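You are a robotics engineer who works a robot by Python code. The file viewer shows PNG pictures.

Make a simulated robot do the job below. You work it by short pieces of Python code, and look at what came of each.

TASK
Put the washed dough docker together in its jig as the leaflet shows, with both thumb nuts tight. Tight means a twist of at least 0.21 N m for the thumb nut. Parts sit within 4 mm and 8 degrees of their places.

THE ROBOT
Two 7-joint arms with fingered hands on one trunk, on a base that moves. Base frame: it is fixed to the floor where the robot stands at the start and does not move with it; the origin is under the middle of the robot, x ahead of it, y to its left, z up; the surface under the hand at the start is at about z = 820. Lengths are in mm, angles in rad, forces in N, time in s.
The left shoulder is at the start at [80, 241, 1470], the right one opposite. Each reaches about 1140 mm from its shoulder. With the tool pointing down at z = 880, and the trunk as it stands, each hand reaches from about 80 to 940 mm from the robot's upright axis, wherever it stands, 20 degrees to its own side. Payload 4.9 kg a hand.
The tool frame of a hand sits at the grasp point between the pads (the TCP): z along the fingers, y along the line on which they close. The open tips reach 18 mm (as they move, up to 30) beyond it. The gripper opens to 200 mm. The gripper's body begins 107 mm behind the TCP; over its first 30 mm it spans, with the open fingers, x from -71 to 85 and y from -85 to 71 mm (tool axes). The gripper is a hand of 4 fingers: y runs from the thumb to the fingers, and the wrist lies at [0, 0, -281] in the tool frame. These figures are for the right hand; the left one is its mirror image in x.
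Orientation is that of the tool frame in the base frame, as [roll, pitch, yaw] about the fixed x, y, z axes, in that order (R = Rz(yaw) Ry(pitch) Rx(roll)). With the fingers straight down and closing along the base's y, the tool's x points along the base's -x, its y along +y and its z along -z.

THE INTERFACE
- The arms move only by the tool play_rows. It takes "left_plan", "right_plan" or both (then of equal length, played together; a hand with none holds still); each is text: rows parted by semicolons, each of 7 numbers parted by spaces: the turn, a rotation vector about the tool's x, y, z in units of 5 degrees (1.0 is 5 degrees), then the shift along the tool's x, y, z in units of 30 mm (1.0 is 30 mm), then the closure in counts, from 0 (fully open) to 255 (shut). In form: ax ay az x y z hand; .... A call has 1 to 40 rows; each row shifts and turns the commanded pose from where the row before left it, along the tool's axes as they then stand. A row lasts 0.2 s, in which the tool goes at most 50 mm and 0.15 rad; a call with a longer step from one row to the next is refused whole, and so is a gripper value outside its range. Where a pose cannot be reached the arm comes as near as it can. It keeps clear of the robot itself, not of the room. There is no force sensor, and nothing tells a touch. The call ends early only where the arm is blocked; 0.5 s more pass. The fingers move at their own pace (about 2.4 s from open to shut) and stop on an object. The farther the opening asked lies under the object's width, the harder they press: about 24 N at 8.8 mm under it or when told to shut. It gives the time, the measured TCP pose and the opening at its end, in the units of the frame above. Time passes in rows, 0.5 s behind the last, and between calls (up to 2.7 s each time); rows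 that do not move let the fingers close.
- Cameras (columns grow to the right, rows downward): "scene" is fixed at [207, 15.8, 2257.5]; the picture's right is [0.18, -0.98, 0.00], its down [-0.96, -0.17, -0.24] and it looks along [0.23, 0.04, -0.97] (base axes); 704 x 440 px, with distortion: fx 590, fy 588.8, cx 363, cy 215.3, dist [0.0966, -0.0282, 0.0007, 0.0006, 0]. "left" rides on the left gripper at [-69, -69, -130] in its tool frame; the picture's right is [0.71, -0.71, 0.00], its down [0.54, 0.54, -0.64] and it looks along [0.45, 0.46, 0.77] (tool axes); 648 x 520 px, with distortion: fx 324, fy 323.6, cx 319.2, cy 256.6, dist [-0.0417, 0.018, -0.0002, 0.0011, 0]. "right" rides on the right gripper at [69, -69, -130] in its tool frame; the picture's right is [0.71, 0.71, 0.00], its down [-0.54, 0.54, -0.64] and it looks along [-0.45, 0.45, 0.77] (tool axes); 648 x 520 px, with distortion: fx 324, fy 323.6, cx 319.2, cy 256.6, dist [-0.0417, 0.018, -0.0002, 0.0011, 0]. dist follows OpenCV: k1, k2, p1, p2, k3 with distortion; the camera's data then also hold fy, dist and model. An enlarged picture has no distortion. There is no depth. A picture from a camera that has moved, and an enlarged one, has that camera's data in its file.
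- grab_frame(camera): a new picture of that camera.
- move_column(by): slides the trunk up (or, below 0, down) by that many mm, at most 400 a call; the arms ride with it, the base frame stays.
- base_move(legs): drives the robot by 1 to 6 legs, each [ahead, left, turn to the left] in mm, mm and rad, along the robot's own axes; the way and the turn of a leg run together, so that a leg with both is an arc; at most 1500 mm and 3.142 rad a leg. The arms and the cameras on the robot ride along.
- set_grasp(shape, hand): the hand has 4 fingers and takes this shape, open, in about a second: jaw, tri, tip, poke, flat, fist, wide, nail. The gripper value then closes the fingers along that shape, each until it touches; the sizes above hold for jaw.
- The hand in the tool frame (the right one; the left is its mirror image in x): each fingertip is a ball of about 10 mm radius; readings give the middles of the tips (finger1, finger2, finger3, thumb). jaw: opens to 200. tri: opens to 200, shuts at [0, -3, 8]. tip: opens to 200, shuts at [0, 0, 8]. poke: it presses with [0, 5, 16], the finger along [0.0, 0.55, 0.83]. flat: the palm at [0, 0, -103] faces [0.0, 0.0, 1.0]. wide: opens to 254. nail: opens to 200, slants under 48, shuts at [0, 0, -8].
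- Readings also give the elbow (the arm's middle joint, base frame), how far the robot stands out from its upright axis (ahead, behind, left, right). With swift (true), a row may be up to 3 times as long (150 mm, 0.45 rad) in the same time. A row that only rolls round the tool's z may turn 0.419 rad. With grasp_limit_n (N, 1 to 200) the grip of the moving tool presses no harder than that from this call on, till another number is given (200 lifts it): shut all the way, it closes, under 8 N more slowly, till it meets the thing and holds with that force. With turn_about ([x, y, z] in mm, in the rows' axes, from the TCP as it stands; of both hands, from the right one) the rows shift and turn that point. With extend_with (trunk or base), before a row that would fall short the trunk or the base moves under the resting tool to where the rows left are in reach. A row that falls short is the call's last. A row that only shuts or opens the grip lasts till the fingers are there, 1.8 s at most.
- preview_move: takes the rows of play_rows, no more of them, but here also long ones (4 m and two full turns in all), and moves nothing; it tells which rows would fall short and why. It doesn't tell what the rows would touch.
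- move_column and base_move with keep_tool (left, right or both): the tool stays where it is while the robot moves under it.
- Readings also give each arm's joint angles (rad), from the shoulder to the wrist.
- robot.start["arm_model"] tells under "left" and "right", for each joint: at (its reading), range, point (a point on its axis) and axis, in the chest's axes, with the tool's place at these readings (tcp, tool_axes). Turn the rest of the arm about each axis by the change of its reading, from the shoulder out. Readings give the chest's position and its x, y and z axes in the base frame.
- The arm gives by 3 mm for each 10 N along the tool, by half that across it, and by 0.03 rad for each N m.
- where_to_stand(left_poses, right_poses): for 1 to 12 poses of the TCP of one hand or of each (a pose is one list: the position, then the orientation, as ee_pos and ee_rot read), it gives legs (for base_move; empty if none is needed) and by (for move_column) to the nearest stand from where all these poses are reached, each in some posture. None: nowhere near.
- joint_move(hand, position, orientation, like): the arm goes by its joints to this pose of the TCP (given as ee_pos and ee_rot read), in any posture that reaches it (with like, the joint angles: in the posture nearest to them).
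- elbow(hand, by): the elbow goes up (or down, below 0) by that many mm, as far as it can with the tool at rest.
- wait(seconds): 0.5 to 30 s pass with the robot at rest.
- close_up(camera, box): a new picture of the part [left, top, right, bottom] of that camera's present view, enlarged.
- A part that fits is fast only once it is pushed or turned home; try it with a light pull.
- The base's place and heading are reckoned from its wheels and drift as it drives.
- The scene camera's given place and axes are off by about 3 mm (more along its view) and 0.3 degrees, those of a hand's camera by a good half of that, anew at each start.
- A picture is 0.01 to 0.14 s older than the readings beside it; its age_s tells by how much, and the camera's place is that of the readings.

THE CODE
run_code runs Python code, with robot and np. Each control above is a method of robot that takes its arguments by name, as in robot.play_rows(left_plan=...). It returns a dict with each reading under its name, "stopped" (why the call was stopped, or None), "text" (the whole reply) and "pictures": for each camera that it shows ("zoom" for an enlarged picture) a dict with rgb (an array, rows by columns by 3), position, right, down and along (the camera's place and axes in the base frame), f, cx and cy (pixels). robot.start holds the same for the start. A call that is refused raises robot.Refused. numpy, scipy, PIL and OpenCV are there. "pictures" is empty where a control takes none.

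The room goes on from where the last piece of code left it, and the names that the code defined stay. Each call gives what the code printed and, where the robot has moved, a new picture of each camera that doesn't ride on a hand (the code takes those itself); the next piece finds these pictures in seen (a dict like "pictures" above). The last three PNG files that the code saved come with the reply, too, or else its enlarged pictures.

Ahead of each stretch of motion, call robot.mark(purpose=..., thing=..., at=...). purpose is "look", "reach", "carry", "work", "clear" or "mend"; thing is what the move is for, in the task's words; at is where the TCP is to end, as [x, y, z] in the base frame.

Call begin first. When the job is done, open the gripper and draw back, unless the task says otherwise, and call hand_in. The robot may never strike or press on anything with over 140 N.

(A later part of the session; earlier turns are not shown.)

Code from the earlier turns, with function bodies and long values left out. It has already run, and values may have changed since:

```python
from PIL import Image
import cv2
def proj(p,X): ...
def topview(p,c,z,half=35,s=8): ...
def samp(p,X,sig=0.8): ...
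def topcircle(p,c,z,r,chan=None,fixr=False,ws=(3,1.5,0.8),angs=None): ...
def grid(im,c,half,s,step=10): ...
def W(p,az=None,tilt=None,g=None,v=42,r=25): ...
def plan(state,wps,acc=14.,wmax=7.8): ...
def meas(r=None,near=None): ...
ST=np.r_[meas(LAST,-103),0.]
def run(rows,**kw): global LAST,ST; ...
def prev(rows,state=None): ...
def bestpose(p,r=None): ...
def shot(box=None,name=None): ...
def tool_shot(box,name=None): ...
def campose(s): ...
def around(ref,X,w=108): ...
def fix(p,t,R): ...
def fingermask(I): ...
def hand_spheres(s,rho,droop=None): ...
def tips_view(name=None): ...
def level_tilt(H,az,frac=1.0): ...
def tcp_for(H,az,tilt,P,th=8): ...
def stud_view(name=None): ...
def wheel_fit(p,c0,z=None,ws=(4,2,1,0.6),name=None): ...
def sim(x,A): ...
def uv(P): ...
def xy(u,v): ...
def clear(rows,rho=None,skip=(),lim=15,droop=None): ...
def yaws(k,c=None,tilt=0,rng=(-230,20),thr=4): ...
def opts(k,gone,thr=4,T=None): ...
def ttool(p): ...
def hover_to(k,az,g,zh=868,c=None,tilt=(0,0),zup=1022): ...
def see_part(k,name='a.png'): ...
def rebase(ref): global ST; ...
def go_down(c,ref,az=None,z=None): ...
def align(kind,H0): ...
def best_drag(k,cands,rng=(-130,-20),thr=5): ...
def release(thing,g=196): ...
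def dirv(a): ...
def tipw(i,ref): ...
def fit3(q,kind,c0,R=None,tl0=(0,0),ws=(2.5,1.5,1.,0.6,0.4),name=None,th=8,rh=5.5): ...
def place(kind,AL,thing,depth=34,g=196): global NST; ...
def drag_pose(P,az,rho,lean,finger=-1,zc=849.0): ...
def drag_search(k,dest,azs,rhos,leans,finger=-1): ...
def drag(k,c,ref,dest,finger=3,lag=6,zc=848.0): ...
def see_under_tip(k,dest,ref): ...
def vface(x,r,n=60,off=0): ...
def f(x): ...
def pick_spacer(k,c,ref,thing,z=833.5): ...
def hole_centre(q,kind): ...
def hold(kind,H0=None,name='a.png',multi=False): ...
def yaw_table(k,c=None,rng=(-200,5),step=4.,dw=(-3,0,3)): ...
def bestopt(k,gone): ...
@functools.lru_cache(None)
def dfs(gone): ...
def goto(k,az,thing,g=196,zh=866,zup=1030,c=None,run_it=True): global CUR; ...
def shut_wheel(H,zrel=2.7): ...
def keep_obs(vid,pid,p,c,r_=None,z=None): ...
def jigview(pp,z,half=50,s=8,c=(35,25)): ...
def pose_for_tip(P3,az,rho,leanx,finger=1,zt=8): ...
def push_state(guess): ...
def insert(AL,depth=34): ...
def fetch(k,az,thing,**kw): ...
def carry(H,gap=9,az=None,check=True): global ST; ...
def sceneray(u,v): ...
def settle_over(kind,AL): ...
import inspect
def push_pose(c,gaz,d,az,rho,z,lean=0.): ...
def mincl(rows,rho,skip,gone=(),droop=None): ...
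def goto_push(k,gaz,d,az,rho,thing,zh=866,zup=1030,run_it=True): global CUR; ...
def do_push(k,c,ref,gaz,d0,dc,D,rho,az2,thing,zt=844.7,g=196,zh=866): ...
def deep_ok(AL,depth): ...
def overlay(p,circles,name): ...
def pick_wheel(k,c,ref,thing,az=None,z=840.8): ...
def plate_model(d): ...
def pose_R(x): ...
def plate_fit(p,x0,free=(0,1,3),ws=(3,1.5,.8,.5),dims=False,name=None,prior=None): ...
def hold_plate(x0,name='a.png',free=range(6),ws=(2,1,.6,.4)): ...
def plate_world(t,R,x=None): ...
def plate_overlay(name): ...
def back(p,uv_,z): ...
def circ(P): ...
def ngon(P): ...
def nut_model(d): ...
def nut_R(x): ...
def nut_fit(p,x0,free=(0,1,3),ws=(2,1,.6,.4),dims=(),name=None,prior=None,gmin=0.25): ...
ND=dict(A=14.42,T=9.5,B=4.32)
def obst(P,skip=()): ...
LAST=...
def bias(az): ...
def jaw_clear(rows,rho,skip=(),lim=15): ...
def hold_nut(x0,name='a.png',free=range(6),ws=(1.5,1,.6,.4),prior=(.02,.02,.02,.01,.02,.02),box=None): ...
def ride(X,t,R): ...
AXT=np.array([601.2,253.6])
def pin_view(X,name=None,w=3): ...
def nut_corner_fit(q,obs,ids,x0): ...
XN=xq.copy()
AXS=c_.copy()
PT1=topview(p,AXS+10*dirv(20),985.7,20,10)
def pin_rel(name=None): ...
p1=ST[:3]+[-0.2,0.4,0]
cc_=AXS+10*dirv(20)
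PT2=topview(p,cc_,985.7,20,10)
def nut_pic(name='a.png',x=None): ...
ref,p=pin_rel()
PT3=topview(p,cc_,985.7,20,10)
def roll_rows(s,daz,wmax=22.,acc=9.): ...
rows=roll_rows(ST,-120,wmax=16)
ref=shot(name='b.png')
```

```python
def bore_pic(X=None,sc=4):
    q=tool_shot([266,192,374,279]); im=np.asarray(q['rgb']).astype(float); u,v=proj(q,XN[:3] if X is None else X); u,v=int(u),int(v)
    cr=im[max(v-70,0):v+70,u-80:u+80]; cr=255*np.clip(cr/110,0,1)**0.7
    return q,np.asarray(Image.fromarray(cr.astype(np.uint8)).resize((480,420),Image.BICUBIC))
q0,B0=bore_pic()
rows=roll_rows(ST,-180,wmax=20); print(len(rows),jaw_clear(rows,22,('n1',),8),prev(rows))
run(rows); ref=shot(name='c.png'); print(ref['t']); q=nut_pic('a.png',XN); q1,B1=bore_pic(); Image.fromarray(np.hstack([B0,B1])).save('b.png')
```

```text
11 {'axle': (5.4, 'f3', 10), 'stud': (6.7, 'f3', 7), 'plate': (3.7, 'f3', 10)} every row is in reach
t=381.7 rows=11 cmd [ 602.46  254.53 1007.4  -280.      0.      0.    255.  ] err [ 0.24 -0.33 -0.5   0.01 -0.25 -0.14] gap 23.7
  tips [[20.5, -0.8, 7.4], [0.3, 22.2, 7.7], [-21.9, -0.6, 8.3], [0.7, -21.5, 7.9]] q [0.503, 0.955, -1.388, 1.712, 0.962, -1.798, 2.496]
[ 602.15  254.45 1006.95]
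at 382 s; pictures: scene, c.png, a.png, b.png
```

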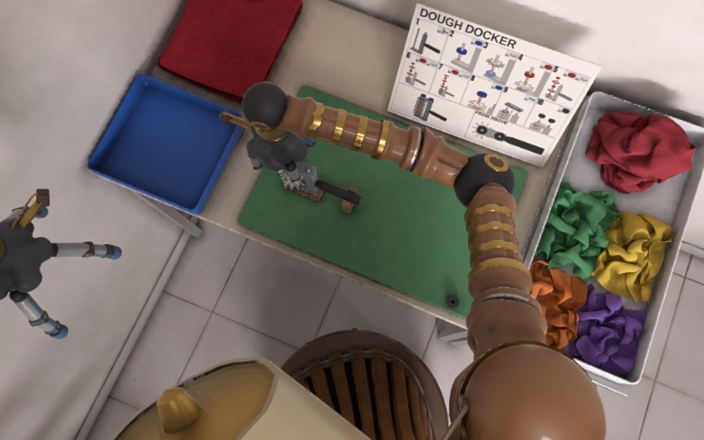

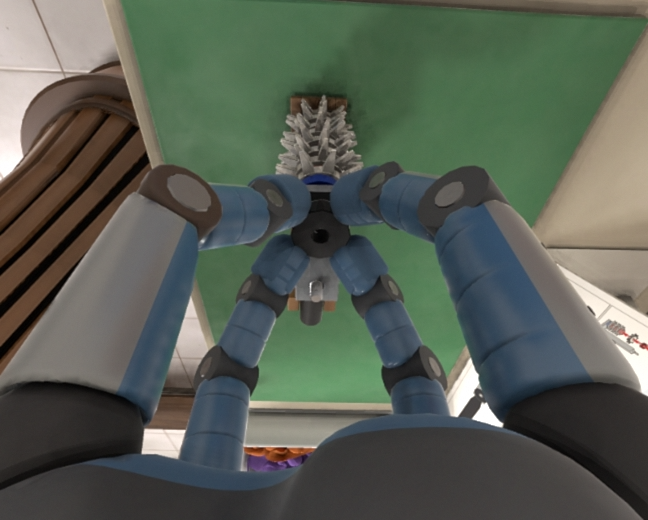

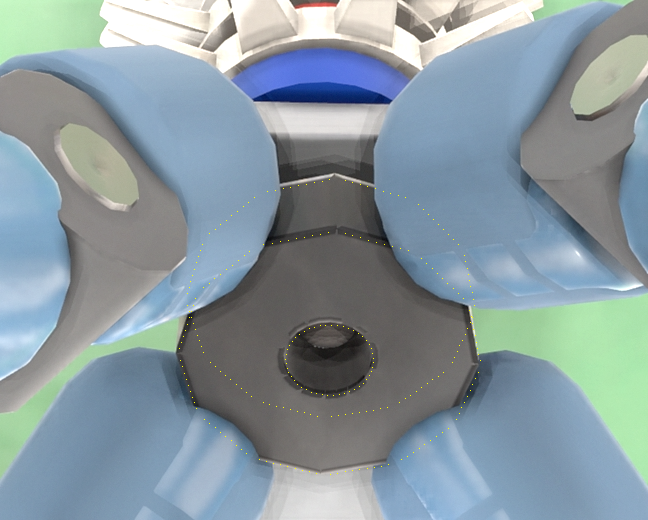

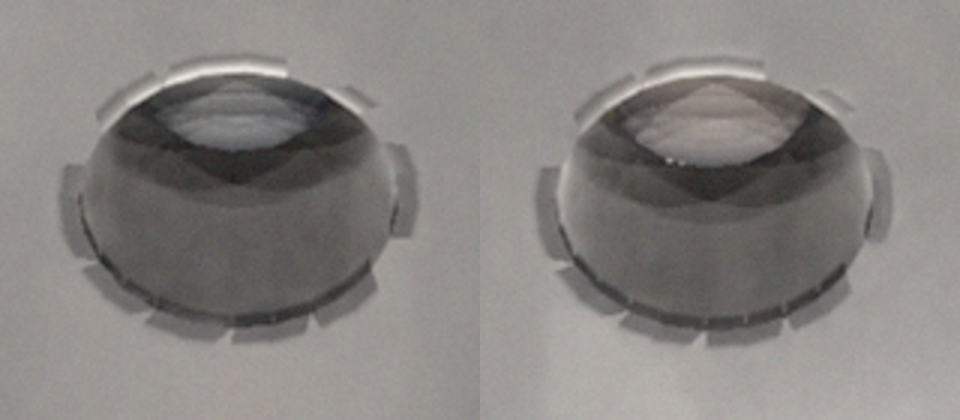

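```python
s=ST.copy(); s[6]=200
run([s]); q=nut_pic('a.png',XN); ref=shot(name='b.png')
```

```text
t=383.0 rows=1 cmd [ 602.46  254.53 1007.4  -280.      0.      0.    200.  ] err [-0.06 -0.03 -0.3   0.01 -0.23  0.02] gap 41.7
  tips [[31.0, 0.3, 7.7], [0.2, 30.4, 9.3], [-30.5, -1.1, 9.2], [0.4, -31.4, 8.5]] q [0.501, 0.955, -1.386, 1.71, 0.963, -1.799, 2.496]
at 383 s; pictures: scene, a.png, b.png
```

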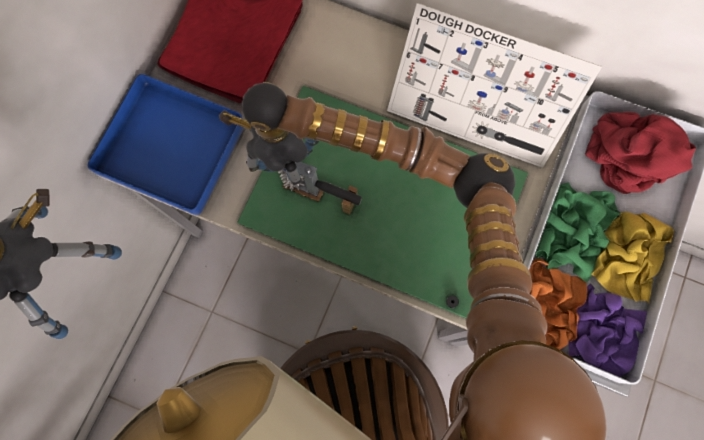

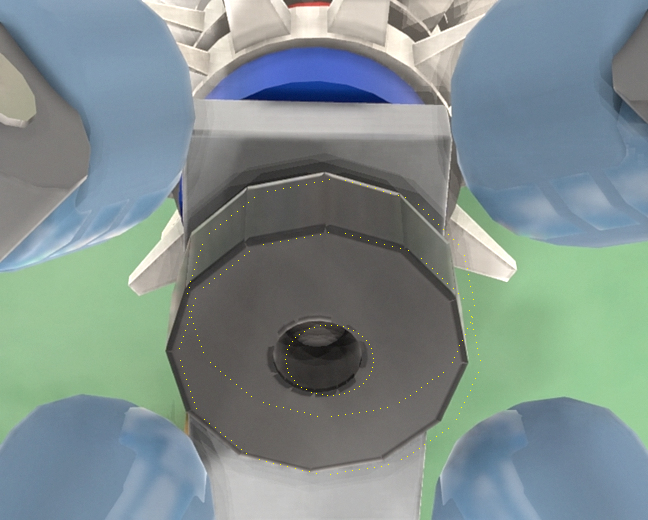

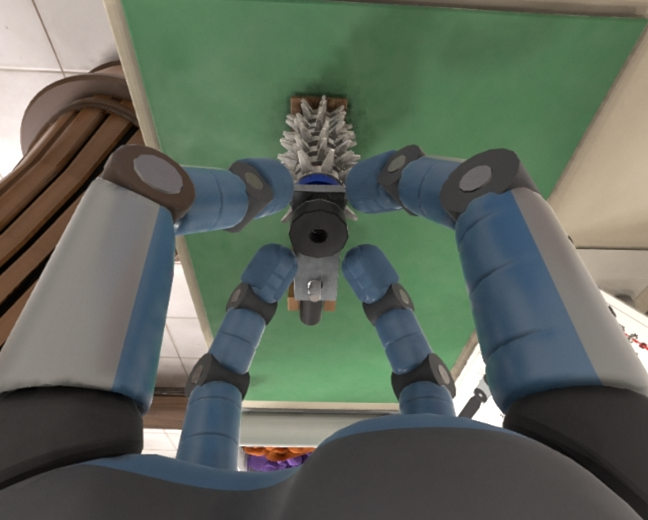

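```python
def wind_back(s,daz,lift=6.,dxy=(0,0),dz=0.):
    """open fingers; rise a little in the first slow rows, roll, come down in the last slow rows"""
    s=np.array(s,float); sg=np.sign(daz); ends=[3.,8.]
    mid=abs(daz)-2*sum(ends); n=int(np.ceil(mid/23.5))+1
    w=np.ones(n); w[0]=w[-1]=0.62; 
    while (w/w.sum()*mid).max()>23.7: n+=1; w=np.ones(n); w[0]=w[-1]=0.62
    st=np.r_[ends,w/w.sum()*mid,ends[::-1]]; rows=np.repeat(s[None],len(st),0); rows[:,3]+=sg*np.cumsum(st)
    rows[:,2]+=lift; rows[0,2]-=0.35*lift; rows[-2,2]+=0.65*(dz-lift); rows[-1,2]+=dz-lift
    rows[-2,:2]+=0.6*np.array(dxy); rows[-1,:2]+=dxy
    return rows
def tip_depth(q,x,name=None):
    """depth of the pin's flat tip under the nut's top face, from the far edge of the tip seen in the bore"""
    an=np.radians(45+np.linspace(-35,35,29)); ds=np.arange(1.5,9,0.05)
    def ring(r,d): return samp(q,np.stack([x[0]+r*np.cos(an),x[1]+r*np.sin(an),np.full(len(an),x[2]-d)],1),1.0).mean(0)
    sc=np.array([np.mean(ring(2.8,d)-ring(3.15,d)) for d in ds]); return ds[sc.argmax()].round(2),sc.max().round(1)
def bore_fit(q,x0):
    c,r,e=topcircle(q,x0[:2],x0[2]+0.1,4.32,None,ws=(1.2,.6,.4),fixr=True); return np.r_[c,x0[2]+0.1],e
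for qq in (q0,q1): b,e=bore_fit(qq,XN); print(b,round(e,3),tip_depth(qq,b))
r1=wind_back(ST,297.6,dxy=(-0.7,0.1),dz=-0.3); s=r1[-1].copy(); s[6]=255
r2=roll_rows(s,-312,wmax=22)
print(jaw_clear(r1,31,('n1',),8),prev(np.r_[r1,[s],r2]))
run(r1); q=nut_pic('c.png',XN)
```

```text
[-1.32 -0.53 -1.87] 0.004 (np.float64(6.65), np.float64(18.2))
[-1.18 -0.54 -1.87] 0.046 (np.float64(6.0), np.float64(20.1))
{'stud': (5.6, 'f2', 16), 'plate': (3.4, 'f2', 16)} every row is in reach
t=386.9 rows=17 cmd [ 601.76  254.63 1007.1    17.6     0.      0.    200.  ] err [-2.56  1.47 -1.    0.3  -0.14  0.11] gap 41.8
  tips [[31.0, 0.3, 7.7], [0.2, 30.4, 9.3], [-30.5, -1.1, 9.2], [0.1, -32.5, 7.7]] q [0.475, 1.433, -1.847, 1.712, 1.384, -1.321, -2.501]
at 387 s; pictures: scene, c.png
```

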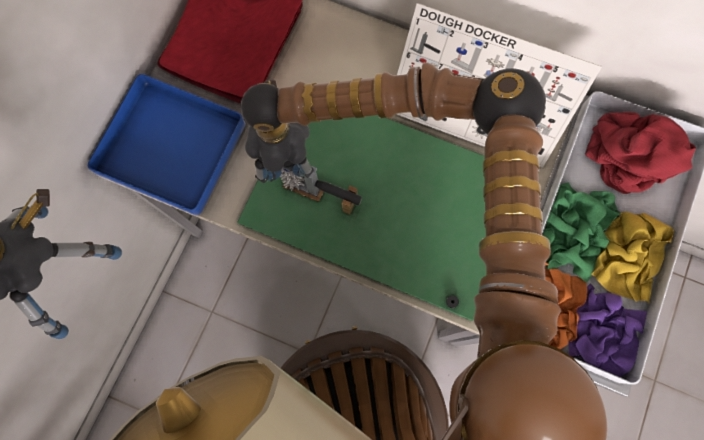

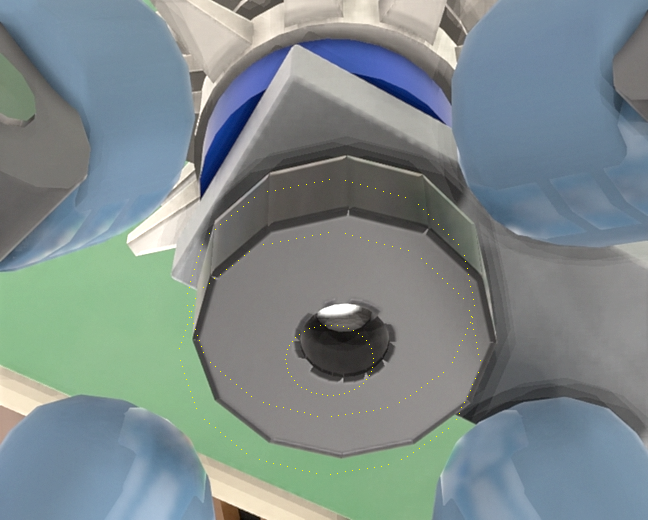

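```python
def nut_state(name='a.png',x0=None):
    q=tool_shot([266,186,374,273]); x0=XN if x0 is None else x0
    c,r,e=topcircle(q,x0[:2],x0[2]+0.1,4.32,None,ws=(2.2,1.2,.6,.4),fixr=True); b=np.r_[c,x0[2]+0.1]; d=tip_depth(q,b)
    # phase from the near corner between the two fingers
    best=[]
    for ph in np.arange(0,30,0.25):
        x=np.r_[b[:2],x0[2],ph,0,0]; P,N,G=nut_model(ND); R=nut_R(x); X=P@R.T+x[:3]; Nw=N@R.T
        a=np.degrees(np.arctan2(X[:,1]-b[1],X[:,0]-b[0])); m=((G==1)&(abs((a+135+180)%360-180)<19))|((G==0)&((abs(a-45)<19)|(abs(a-135)<12)|(abs(a+45)<12)))
        best.append(max(np.nanmean(np.linalg.norm(samp(q,X[m]+(o+0.12)*Nw[m])-samp(q,X[m]+(o-0.12)*Nw[m]),axis=1)) for o in (-0.15,0,0.15,0.3)))
    ph=0.25*int(np.argmax(best)); x=np.r_[b[:2],x0[2],ph,0,0]
    im=np.asarray(q['rgb']).astype(float); im=(255*np.clip(im/190,0,1)**0.8).astype(np.uint8).copy()
    for u,v in proj(q,nut_model(ND)[0]@nut_R(x).T+x[:3]): cv2.circle(im,(int(round(u)),int(round(v))),0,(255,255,0),-1)
    an=np.radians(45+np.linspace(-50,50,15))
    for u,v in proj(q,np.stack([b[0]+2.98*np.cos(an),b[1]+2.98*np.sin(an),np.full(15,b[2]-d[0])],1)): cv2.circle(im,(int(round(u)),int(round(v))),0,(255,0,0),-1)
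    Image.fromarray(im).save(name); t,R=bestpose(q['raw']); azm=meas()[3]
    print('bore',b[:2].round(2),round(e,3),'tip depth',d,'phase in hand',ph,'az',round(azm,2),'world phase',round((ph+azm+135)%30,2)); return dict(x=x,d=d[0],ph=ph,az=azm,q=q)
s1=ST.copy(); s1[:2]+=[1.5,-0.5]; s2=s1.copy(); s2[6]=255
run([s1,s2],grasp_limit_n=7); N0=nut_state('b.png')
if LAST['right_finger_gap']<29:
    run(roll_rows(ST,-312,wmax=22)); N1=nut_state('a.png')
```

```text
t=388.1 rows=2 cmd [ 603.26  254.13 1007.1    17.6     0.      0.    255.  ] err [-2.26 -0.63  0.4   0.24 -0.14  0.11] gap 24.9
  tips [[22.7, -0.4, 8.7], [-0.5, 23.9, 9.1], [-22.7, 0.6, 7.9], [0.7, -22.6, 7.8]] q [0.478, 1.433, -1.847, 1.71, 1.384, -1.321, -2.503]
bore [-1.16 -0.54] 0.077 tip depth (np.float64(6.75), np.float64(22.7)) phase in hand 16.0 az 17.84 world phase 18.84
t=391.8 rows=16 cmd [ 603.26  254.13 1007.1  -294.4     0.      0.    255.  ] err [-1.26 -0.03 -0.6   0.08 -0.2   0.21] gap 24.1
  tips [[22.7, -0.4, 8.7], [-0.5, 23.9, 9.1], [-22.7, 0.6, 7.9], [0.7, -22.6, 7.8]] q [0.485, 0.909, -1.33, 1.707, 0.916, -1.843, 2.716]
bore [-1.52 -0.99] 0.041 tip depth (np.float64(4.8), np.float64(46.4)) phase in hand 19.75 az -294.32 world phase 10.43
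at 392 s; pictures: scene, b.png, a.png
```

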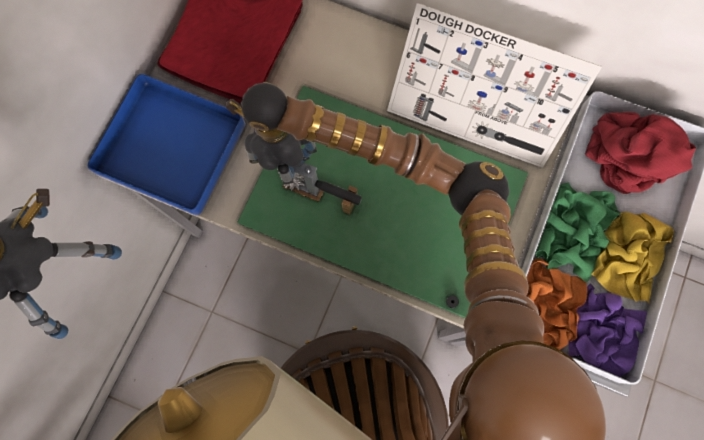

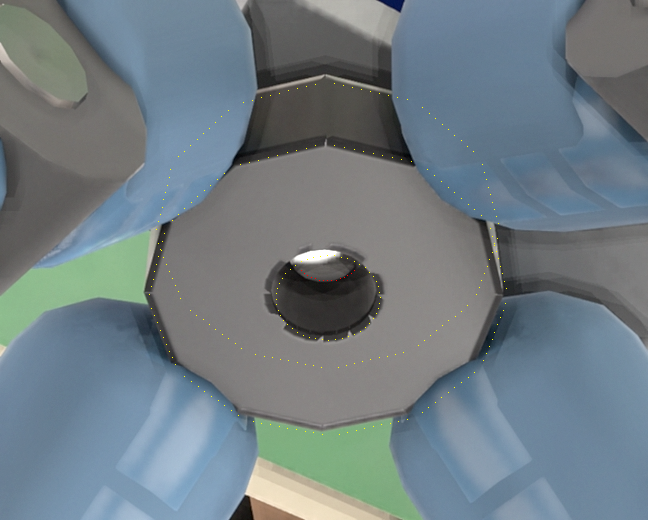

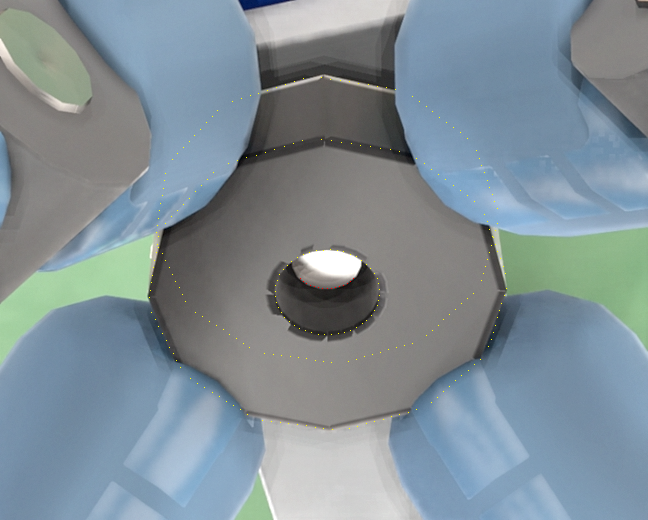

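```python
def regrip(daz,dz=0.,dxy=(0,0),lim=7,g=200,lift=6.):
    s=ST.copy(); s[6]=g; r1=wind_back(s,daz,lift=lift,dz=dz,dxy=dxy); s2=r1[-1].copy(); s2[6]=255
    pv=prev(np.r_[[s],r1,[s2]])
    if 'every row' not in pv: print(pv); return None
    return run(np.r_[[s],r1,[s2]],grasp_limit_n=lim)
if regrip(330,dz=-0.6):
    N0=nut_state('b.png')
    if LAST['right_finger_gap']<29:
        rows=roll_rows(ST,-330,wmax=22); print(prev(rows)); run(rows); N1=nut_state('a.png')
```

```text
t=399.0 rows=21 cmd [ 603.26  254.13 1006.5    35.6     0.      0.    255.  ] err [-1.86  0.77 -0.5   0.29 -0.22  0.07] gap 22.2
  tips [[22.7, -0.4, 8.7], [-0.4, 22.5, 9.4], [-21.2, 0.2, 7.6], [0.2, -20.8, 9.0]] q [0.476, 1.447, -1.857, 1.71, 1.396, -1.306, -2.819]
bore [-1.83 -0.21] 0.086 tip depth (np.float64(7.0), np.float64(86.2)) phase in hand 20.0 az 35.89 world phase 10.89
every row is in reach
t=403.6 rows=17 cmd [ 603.26  254.13 1006.5  -294.4     0.      0.    255.  ] err [-1.46 -0.13 -0.2   0.26  0.04  0.05] gap 21.5
  tips [[21.0, 0.0, 8.4], [-0.4, 22.5, 9.4], [-22.2, -0.4, 9.7], [0.3, -20.9, 7.6]] q [0.487, 0.895, -1.319, 1.71, 0.902, -1.852, 2.698]
bore [-1.53 -0.64] 0.061 tip depth (np.float64(4.5), np.float64(86.2)) phase in hand 15.5 az -294.14 world phase 6.36
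at 404 s; pictures: scene, b.png, a.png
```

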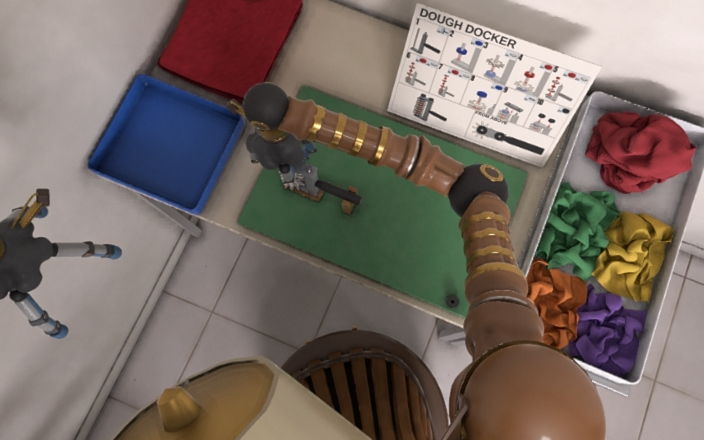

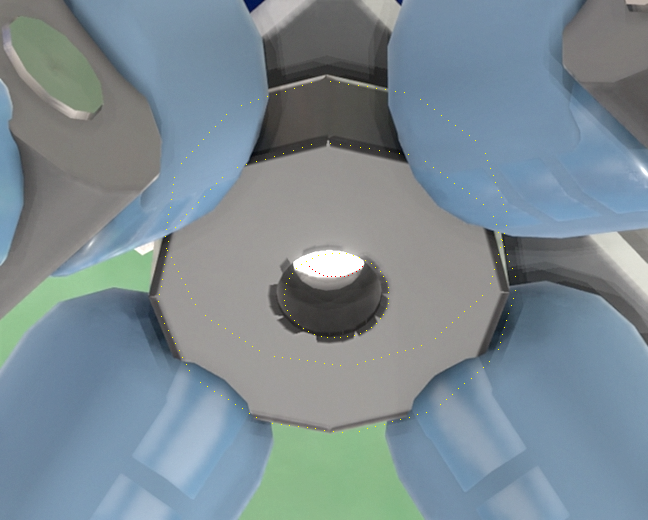

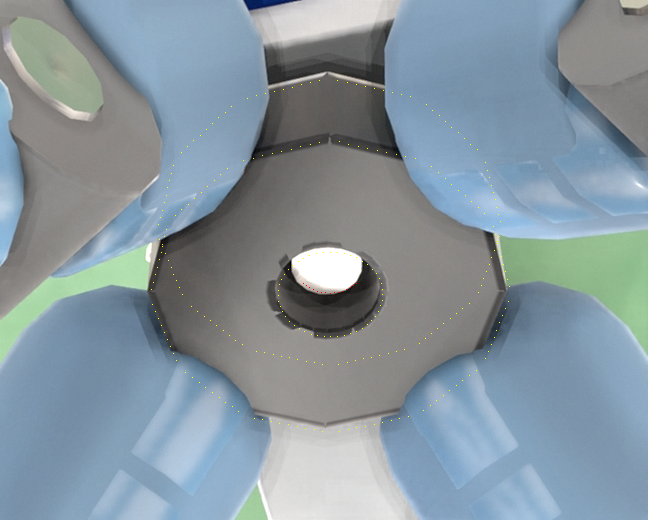

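```python
def ring_img(q,c,z,s=10,half=17):
    t=topview(q,c,z,half,s).astype(float); return (255*np.clip(t/170,0,1)**0.8).astype(np.uint8)
def nut_look(name='a.png',x0=None):
    x0=XN if x0 is None else x0
    q=tool_shot([266,186,374,273]); best=None
    for ph in (9,15,21,27,3):
        try: x,d,e_,n_=nut_fit(q,[x0[0],x0[1],x0[2],ph,0,0],free=(0,1,2,3),ws=(1.2,.7,.4),prior=(.02,.02,.05,.002,1,1),gmin=0.15)
        except Exception: continue
        if best is None or n_>best[3]: best=(x,d,e_,n_)
    x,d,e_,n_=nut_fit(q,best[0],free=(0,1,2,3),ws=(.4,),prior=(.02,.02,.05,.002,1,1),gmin=0.15,name=name)
    m=meas(); print('nut',x[:4].round(2),round(e_,3),n_,'az',round(m[3],2),'az err',round(m[3]-ST[3],2),'world phase',round((x[3]+m[3]+135)%30,2),'depth',tip_depth(q,x[:3]+[0,0,0.1]))
    return dict(x=x,q=q,az=m[3])
src=inspect.getsource(nut_fit).replace("&(a.mean(1)<110)","&(a.mean(1)<150)"); exec(src)
L0=nut_look('c.png')
if regrip(330,dz=-0.4):
    L1=nut_look('b.png')
    if LAST['right_finger_gap']<29:
        run(roll_rows(ST,-150,wmax=20)); L2=nut_look('a.png')
```

```text
nut [-1.75 -1.2  -1.86 21.5 ] 0.056 73 az -294.14 az err 0.26 world phase 12.35 depth (np.float64(3.75), np.float64(85.2))
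t=410.3 rows=21 cmd [ 603.26  254.13 1006.1    35.6     0.      0.    255.  ] err [-1.06 -0.43  0.2   0.12 -0.23  0.  ] gap 23.0
  tips [[19.7, -0.3, 7.6], [0.2, 20.9, 8.7], [-22.0, -0.3, 7.5], [-0.2, -22.2, 7.6]] q [0.48, 1.445, -1.854, 1.712, 1.393, -1.309, -2.817]
nut [-1.31 -1.31 -2.29 13.83] 0.051 62 az 35.72 az err 0.12 world phase 4.55 depth (np.float64(4.55), np.float64(89.6))
t=412.7 rows=9 cmd [ 603.26  254.13 1006.1  -114.4     0.      0.    255.  ] err [-1.26 -0.03  0.    0.23  0.01 -0.03] gap 22.4
  tips [[21.3, 0.1, 8.2], [0.2, 20.9, 8.7], [-21.7, 0.4, 9.5], [-0.1, -20.5, 9.3]] q [0.515, 1.269, -1.693, 1.707, 1.251, -1.492, -0.251]
nut [-1.11 -1.75 -2.63 19.82] 0.052 80 az -114.17 az err 0.23 world phase 10.65 depth (np.float64(3.25), np.float64(112.3))
at 413 s; pictures: scene, c.png, b.png, a.png
```

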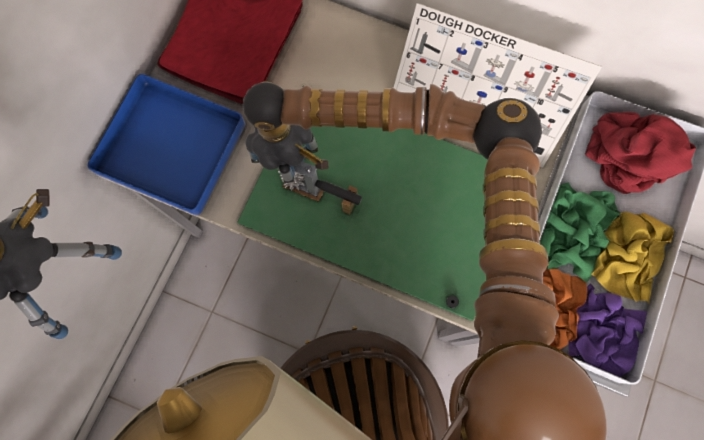

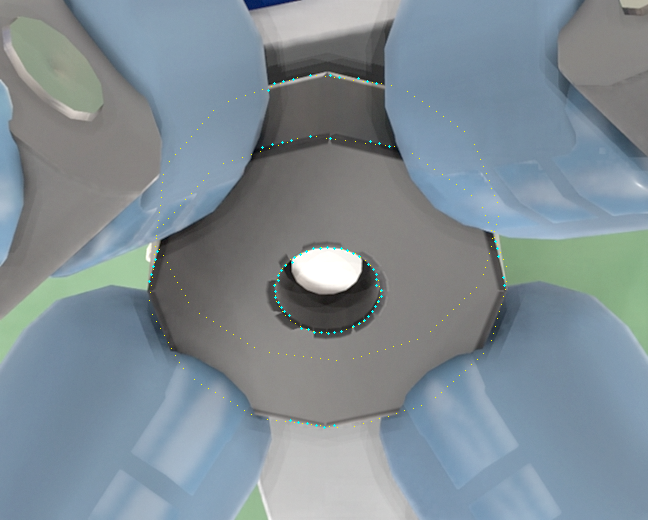

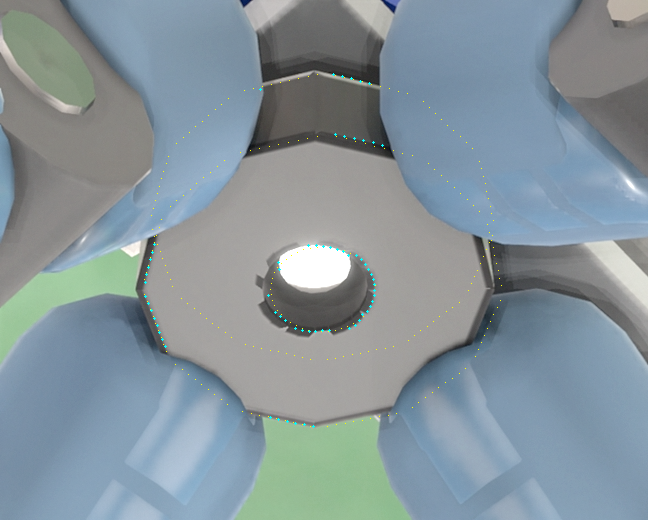

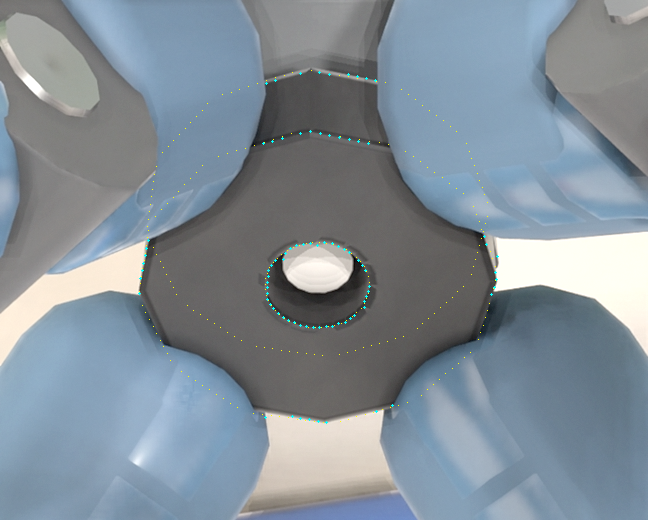

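```python
def corners(q,x0=None):
    """direction of the line from the far top corner to the near bottom corner, by the silhouette"""
    x0=XN if x0 is None else x0; out=[]
    for a0,z,half in ((225,x0[2]-ND['T'],4.3),(45,x0[2],4.6)):
        er,et=dirv(a0),dirv(a0+90); ts=np.arange(-half,half+.01,0.1); rs=np.arange(12.0,17.5,0.04)
        X=x0[:2]+rs[None,:,None]*er+ts[:,None,None]*et; I=samp(q,np.concatenate([X,np.full(X.shape[:2]+(1,),z)],-1),1.0).mean(-1)
        G=np.nan_to_num(np.gradient(I,axis=1)); best=None
        for t0 in np.arange(-3.6,3.61,0.1):
            dl=np.degrees(t0/15)
            for da in (-3,0,3):
                sl=np.where(ts>t0,-np.tan(np.radians(15+dl+da)),np.tan(np.radians(15-dl-da)))*(ts-t0)
                J=np.arange(len(rs))[:,None]+np.round(sl/0.04).astype(int)[None,:]; okk=(J>=0)&(J<len(rs))
                sc=(np.sqrt(abs(G[np.arange(len(ts))[None,:],np.clip(J,0,len(rs)-1)]))*okk).mean(1); j=sc.argmax()
                if best is None or sc[j]>best[0]: best=(sc[j],t0,rs[j])
        out.append(x0[:2]+best[2]*er+best[1]*et)
    d=out[0]-out[1]; return round(float(np.degrees(np.arctan2(d[1],d[0]))%360-210),1),((out[0]+out[1])/2).round(2),round(float(np.linalg.norm(d)),2)
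for L in (L0,L1,L2): print(corners(L['q']))
def nut_look(name='a.png',x0=None):
    x0=XN if x0 is None else x0
    q=tool_shot([266,186,374,273]); ph,c,D=corners(q,x0); m=meas()
    im=np.asarray(q['rgb']).astype(float); Image.fromarray((255*np.clip(im/170,0,1)**0.8).astype(np.uint8)).save(name)
    print('phase in hand',ph,c,D,'az',round(m[3],2),'az err',round(m[3]-ST[3],2),'world phase',round((ph+m[3]+135)%30,1),'depth',tip_depth(q,np.r_[c,x0[2]+0.1]),'q7',LAST['right_joint angles'][6])
    return dict(ph=ph,c=c,q=q,az=m[3])
run(roll_rows(ST,-45,wmax=10,acc=6)); L3=nut_look('a.png'); ref=shot(name='b.png')
```

```text
(15.2, array([-1.75, -1.34]), 29.76)
(12.9, array([-1.14, -2.01]), 29.62)
(15.4, array([-1.78, -1.87]), 29.52)
t=414.5 rows=6 cmd [ 603.26  254.13 1006.1  -159.4     0.      0.    255.  ] err [-1.46 -1.03 -0.9   0.13 -0.01 -0.03] gap 22.3
  tips [[19.7, -0.1, 7.7], [0.2, 20.9, 8.7], [-21.7, 0.4, 9.5], [-0.1, -20.5, 9.3]] q [0.52, 1.197, -1.625, 1.714, 1.189, -1.573, 0.517]
phase in hand 15.4 [-1.09 -2.59] 29.0 az -159.27 az err 0.13 world phase 21.1 depth (np.float64(3.1), np.float64(77.7)) q7 0.517
at 414 s; pictures: scene, a.png, b.png
```

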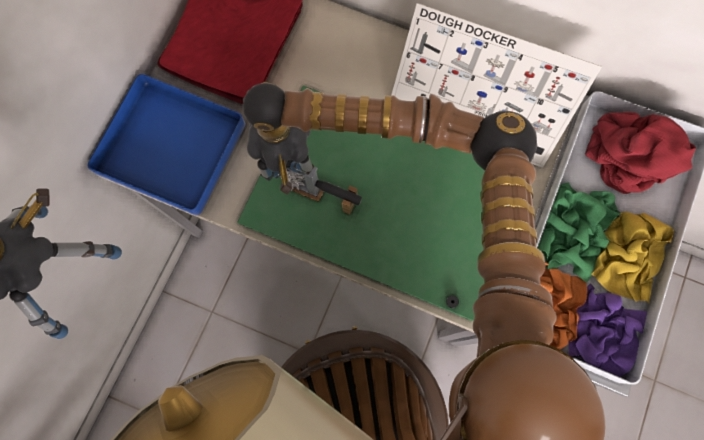

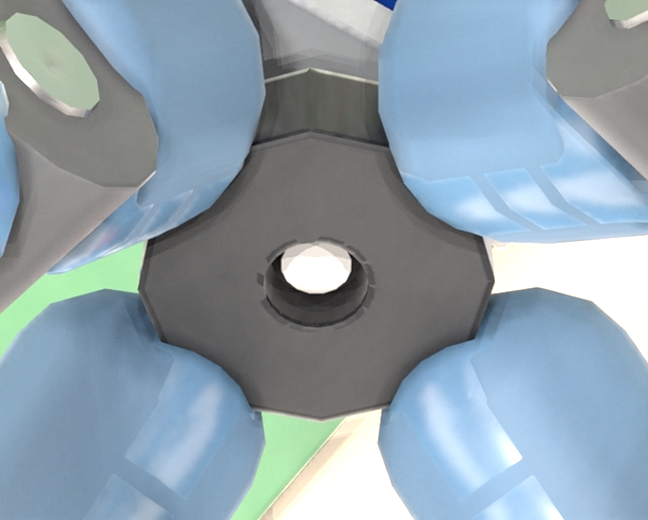

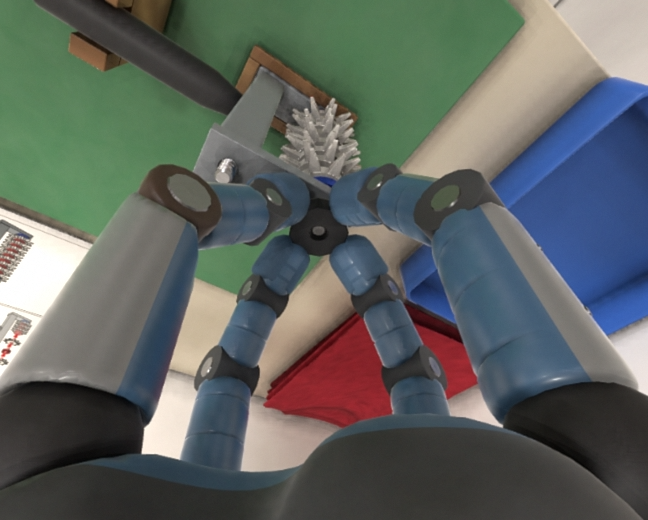

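```python
run(roll_rows(ST,-60,wmax=11,acc=6)); L4=nut_look('a.png'); ref=shot(name='b.png')
```

```text
t=416.3 rows=7 cmd [ 603.26  254.13 1006.1  -219.4     0.      0.    255.  ] err [-0.86 -0.73  0.2   0.31 -0.32  0.02] gap 22.2
  tips [[19.7, -0.1, 7.7], [0.2, 20.9, 8.7], [-21.7, 0.4, 9.5], [0.9, -20.9, 7.6]] q [0.52, 1.07, -1.51, 1.71, 1.072, -1.689, 1.501]
phase in hand 17.3 [-1.49 -2.28] 29.3 az -219.09 az err 0.31 world phase 23.2 depth (np.float64(2.55), np.float64(140.9)) q7 1.501
at 416 s; pictures: scene, a.png, b.png
```

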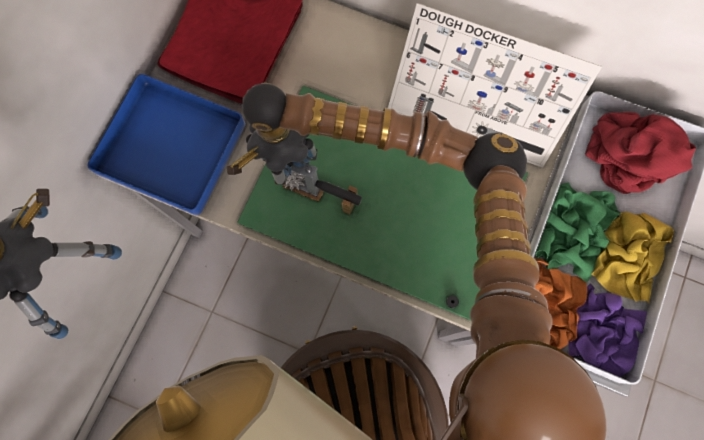

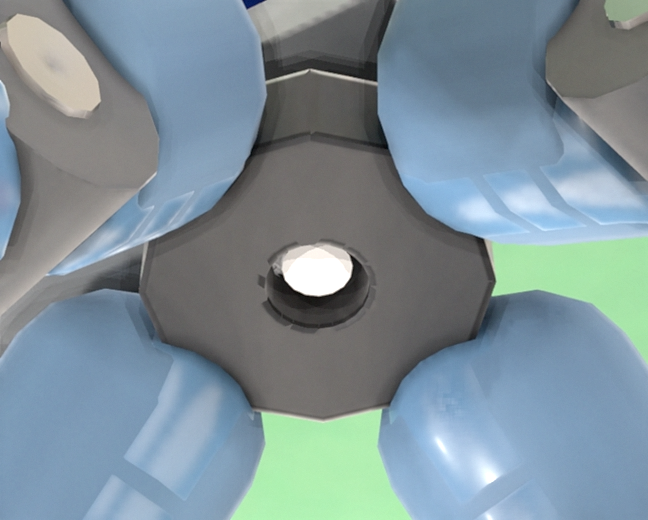

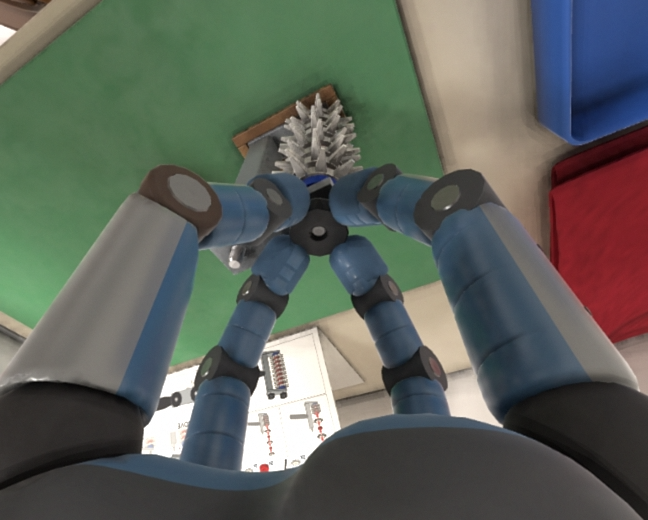

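```python
run(roll_rows(ST,-75,wmax=13,acc=7)); L5=nut_look('a.png'); ref=shot(name='b.png')
```

```text
t=418.2 rows=7 cmd [ 603.26  254.13 1006.1  -294.4     0.      0.    255.  ] err [-0.76 -0.93  0.   -0.03 -0.16 -0.22] gap 22.0
  tips [[21.5, 0.5, 8.0], [-0.1, 22.0, 8.3], [-21.7, 0.4, 9.5], [0.9, -20.9, 7.6]] q [0.489, 0.894, -1.318, 1.714, 0.899, -1.85, 2.704]
phase in hand 16.9 [-1.53 -2.18] 29.46 az -294.43 az err -0.03 world phase 7.5 depth (np.float64(2.4), np.float64(174.5)) q7 2.704
at 418 s; pictures: scene, a.png, b.png
```

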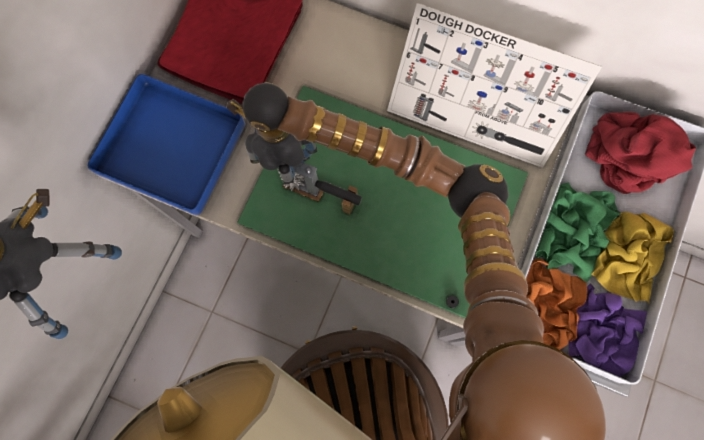

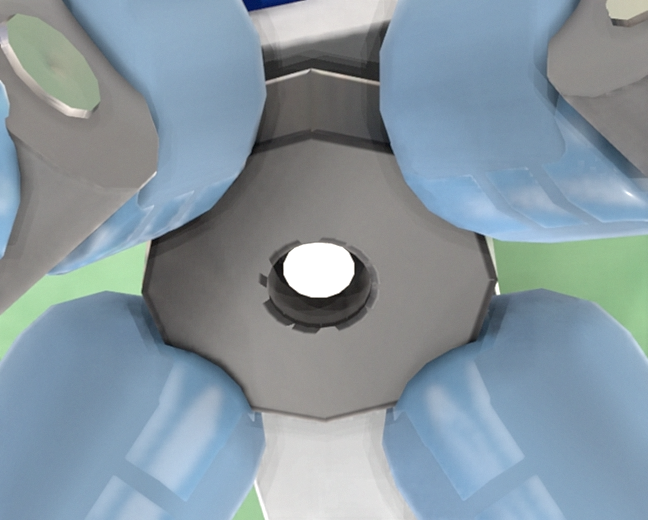

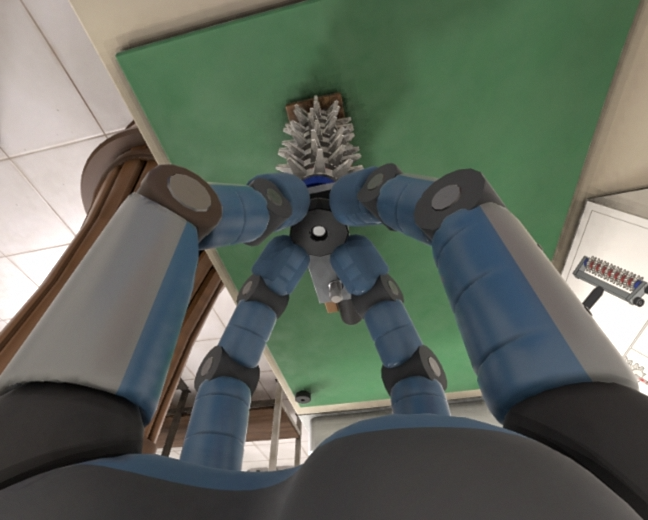

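```python
if regrip(331,dz=0.0):
    L6=nut_look('b.png')
    if LAST['right_finger_gap']<29:
        run(roll_rows(ST,-180,wmax=20)); L7=nut_look('a.png')
```

```text
t=424.9 rows=21 cmd [ 603.26  254.13 1006.1    36.6     0.      0.    255.  ] err [-0.46 -0.23  1.    0.44 -0.26 -0.23] gap 24.3
  tips [[21.6, 0.1, 7.8], [0.3, 23.2, 7.9], [-24.0, 1.3, 9.1], [-0.5, -21.8, 7.4]] q [0.482, 1.447, -1.857, 1.714, 1.395, -1.302, -2.838]
phase in hand 10.0 [-1.1  -3.46] 30.03 az 37.04 az err 0.44 world phase 2.0 depth (np.float64(3.1), np.float64(57.6)) q7 -2.838
t=427.6 rows=11 cmd [ 603.26  254.13 1006.1  -143.4     0.      0.    255.  ] err [-1.36 -1.53  0.2   0.12  0.01  0.09] gap 23.8
  tips [[21.3, -1.1, 7.8], [0.4, 22.4, 7.8], [-23.2, 0.2, 8.1], [0.0, -21.1, 8.7]] q [0.52, 1.223, -1.649, 1.712, 1.213, -1.545, 0.244]
phase in hand 15.4 [-0.41 -4.04] 28.48 az -143.28 az err 0.12 world phase 7.1 depth (np.float64(3.3), np.float64(17.3)) q7 0.244
at 428 s; pictures: scene, b.png, a.png
```

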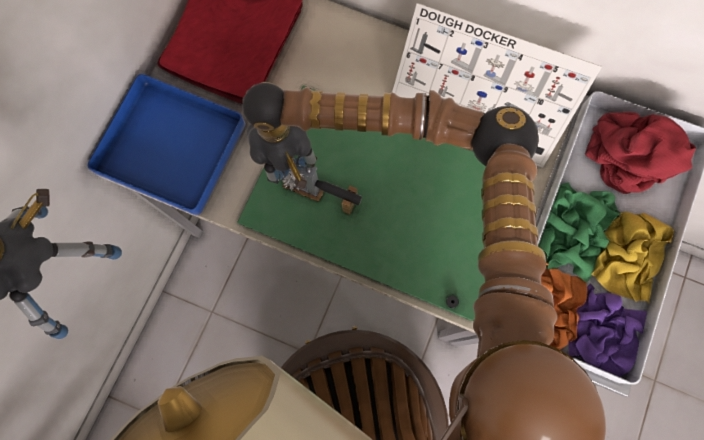

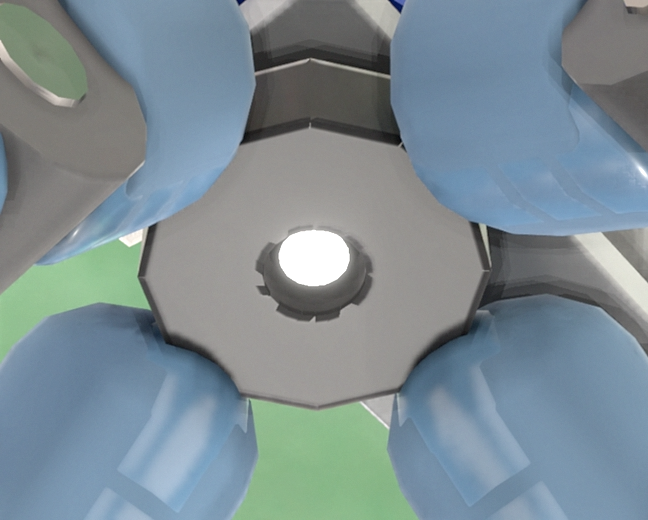

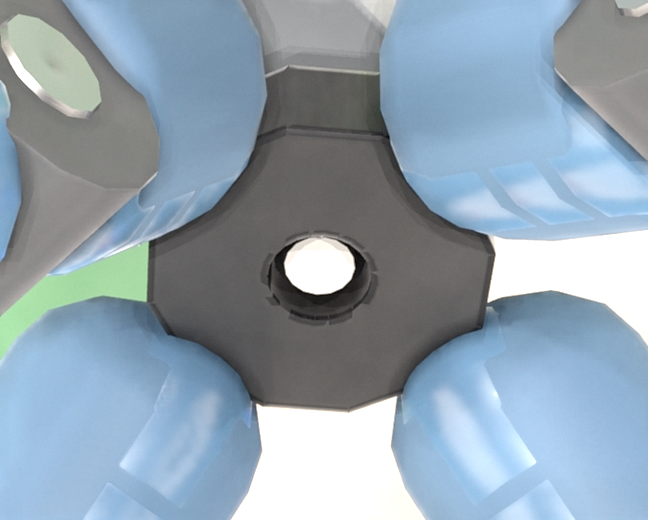

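```python
refA=shot(name='c.png')
robot.mark(purpose='work',thing='first thumb nut, tightened',at=ST[:3].tolist())
s=ST.copy()
run(np.r_[[s,s],roll_rows(ST,-25,wmax=6,acc=4)],grasp_limit_n=16); XN2=np.array([-1.6,-0.3,-4.6,15,0,0]); L8=nut_look('a.png',XN2); refB=shot(name='b.png')
```

```text
t=429.5 rows=7 cmd [ 603.26  254.13 1006.1  -168.4     0.      0.    255.  ] err [-1.36 -1.03  0.4   1.22  0.11  0.17] gap 23.2
  tips [[19.7, -4.4, 7.6], [3.7, 20.7, 6.7], [-20.1, 4.6, 6.9], [-0.2, -20.0, 8.2]] q [0.522, 1.173, -1.606, 1.707, 1.171, -1.592, 0.639]
phase in hand 20.2 [-1.25 -0.59] 29.8 az -167.18 az err 1.22 world phase 18.0 depth (np.float64(1.8), np.float64(150.2)) q7 0.639
at 429 s; pictures: scene, c.png, a.png, b.png
```

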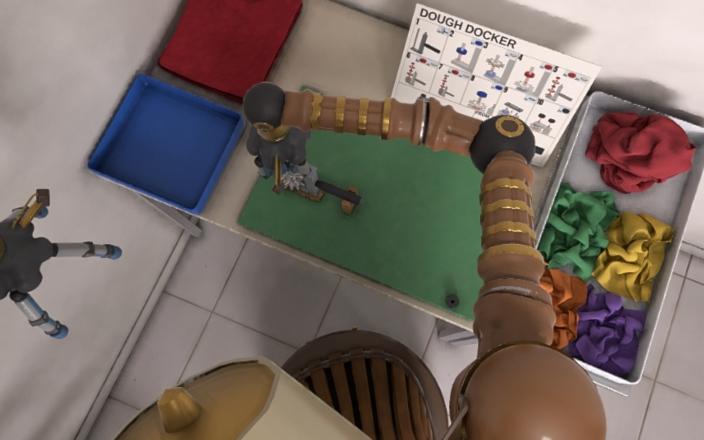

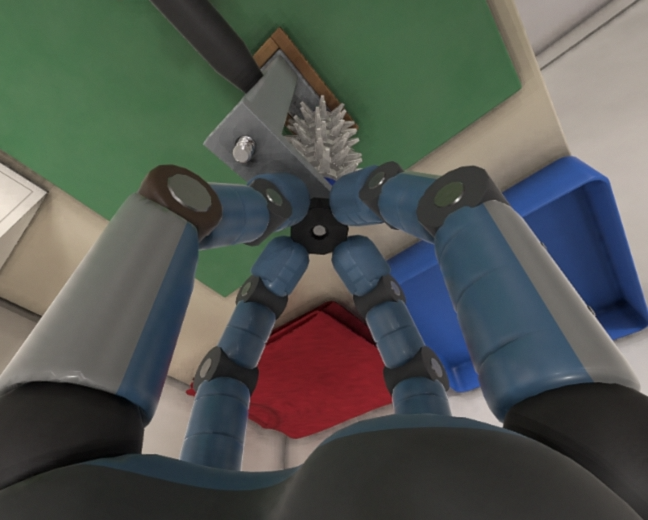

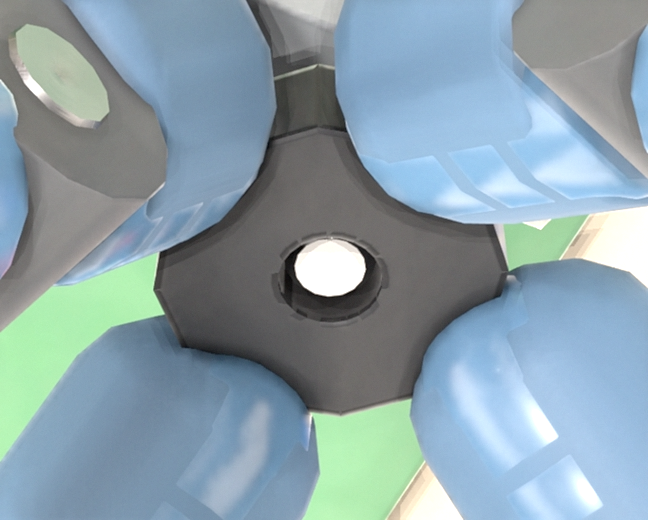

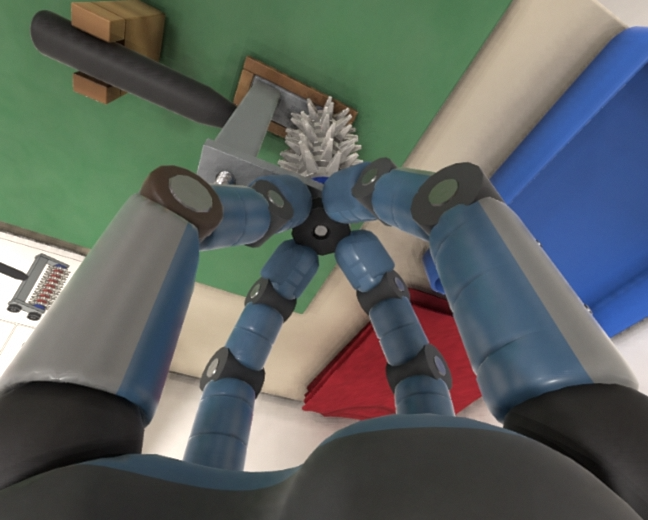

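```python
q=L5['q']
def ray(q,px): return np.array(q['along'])+((px[0]-q['cx'])/q['f'])*np.array(q['right'])+((px[1]-q['cy'])/q.get('fy',q['f']))*np.array(q['down'])
o=np.array(q['position']); print(o)
for hw in (9,10.5,12):
    d=ray(q,(52,66)); X=o+d*((-1.6-hw)-o[0])/d[0]; print(hw,'thumb distal joint (ride)',X)
full=robot.grab_frame(camera='right')['pictures']['right']; qf=fix(full,np.zeros(3),np.diag([-1.,1,-1]))
for hw in (10.5,13):
    for nm,px,ax_ in (('th distal',(274,199),0),('th middle',(189,190),0),('f1 distal',(378,178),1),('f1 middle',(449,195),1)):
        d=ray(qf,px); X=o+d*(([-1.6,-0.1][ax_]-hw)-o[ax_])/d[ax_]; print(hw,nm,X)
im=np.asarray(q['rgb']).astype(float); im=(255*np.clip(im/170,0,1)**0.8).astype(np.uint8).copy()
for X in ([-1.6,-21.3,-8],[-23,-0.1,-8],[-1.6,21.8,-8],[20,-0.1,-8.5]):
    X=np.array(X); v=X-o; e1=np.cross(v,[0,0,1.]); e1/=np.linalg.norm(e1); e2=np.cross(v,e1); e2/=np.linalg.norm(e2)
    for a in np.linspace(0,2*np.pi,60): u,v_=proj(q,X+10*(np.cos(a)*e1+np.sin(a)*e2)); cv2.circle(im,(int(u),int(v_)),1,(255,255,0),-1)
Image.fromarray(im).save('a.png')
```

```text
[-67.28 -68.02 126.86]
9 thumb distal joint (ride) [-10.6  -35.7   15.41]
10.5 thumb distal joint (ride) [-12.1  -36.55  18.36]
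12 thumb distal joint (ride) [-13.6  -37.41  21.3 ]
10.5 th distal [-12.1  -36.47  19.85]
10.5 th middle [-12.1  -62.78  47.4 ]
10.5 f1 distal [-42.83 -10.6    9.62]
10.5 f1 middle [-61.32 -10.6   46.56]
13 th distal [-14.6 -37.9  24.7]
13 th middle [-14.6  -63.02  51.  ]
13 f1 distal [-43.9  -13.1   14.72]
13 f1 middle [-61.58 -13.1   50.05]
at 429 s; pictures: a.png
```

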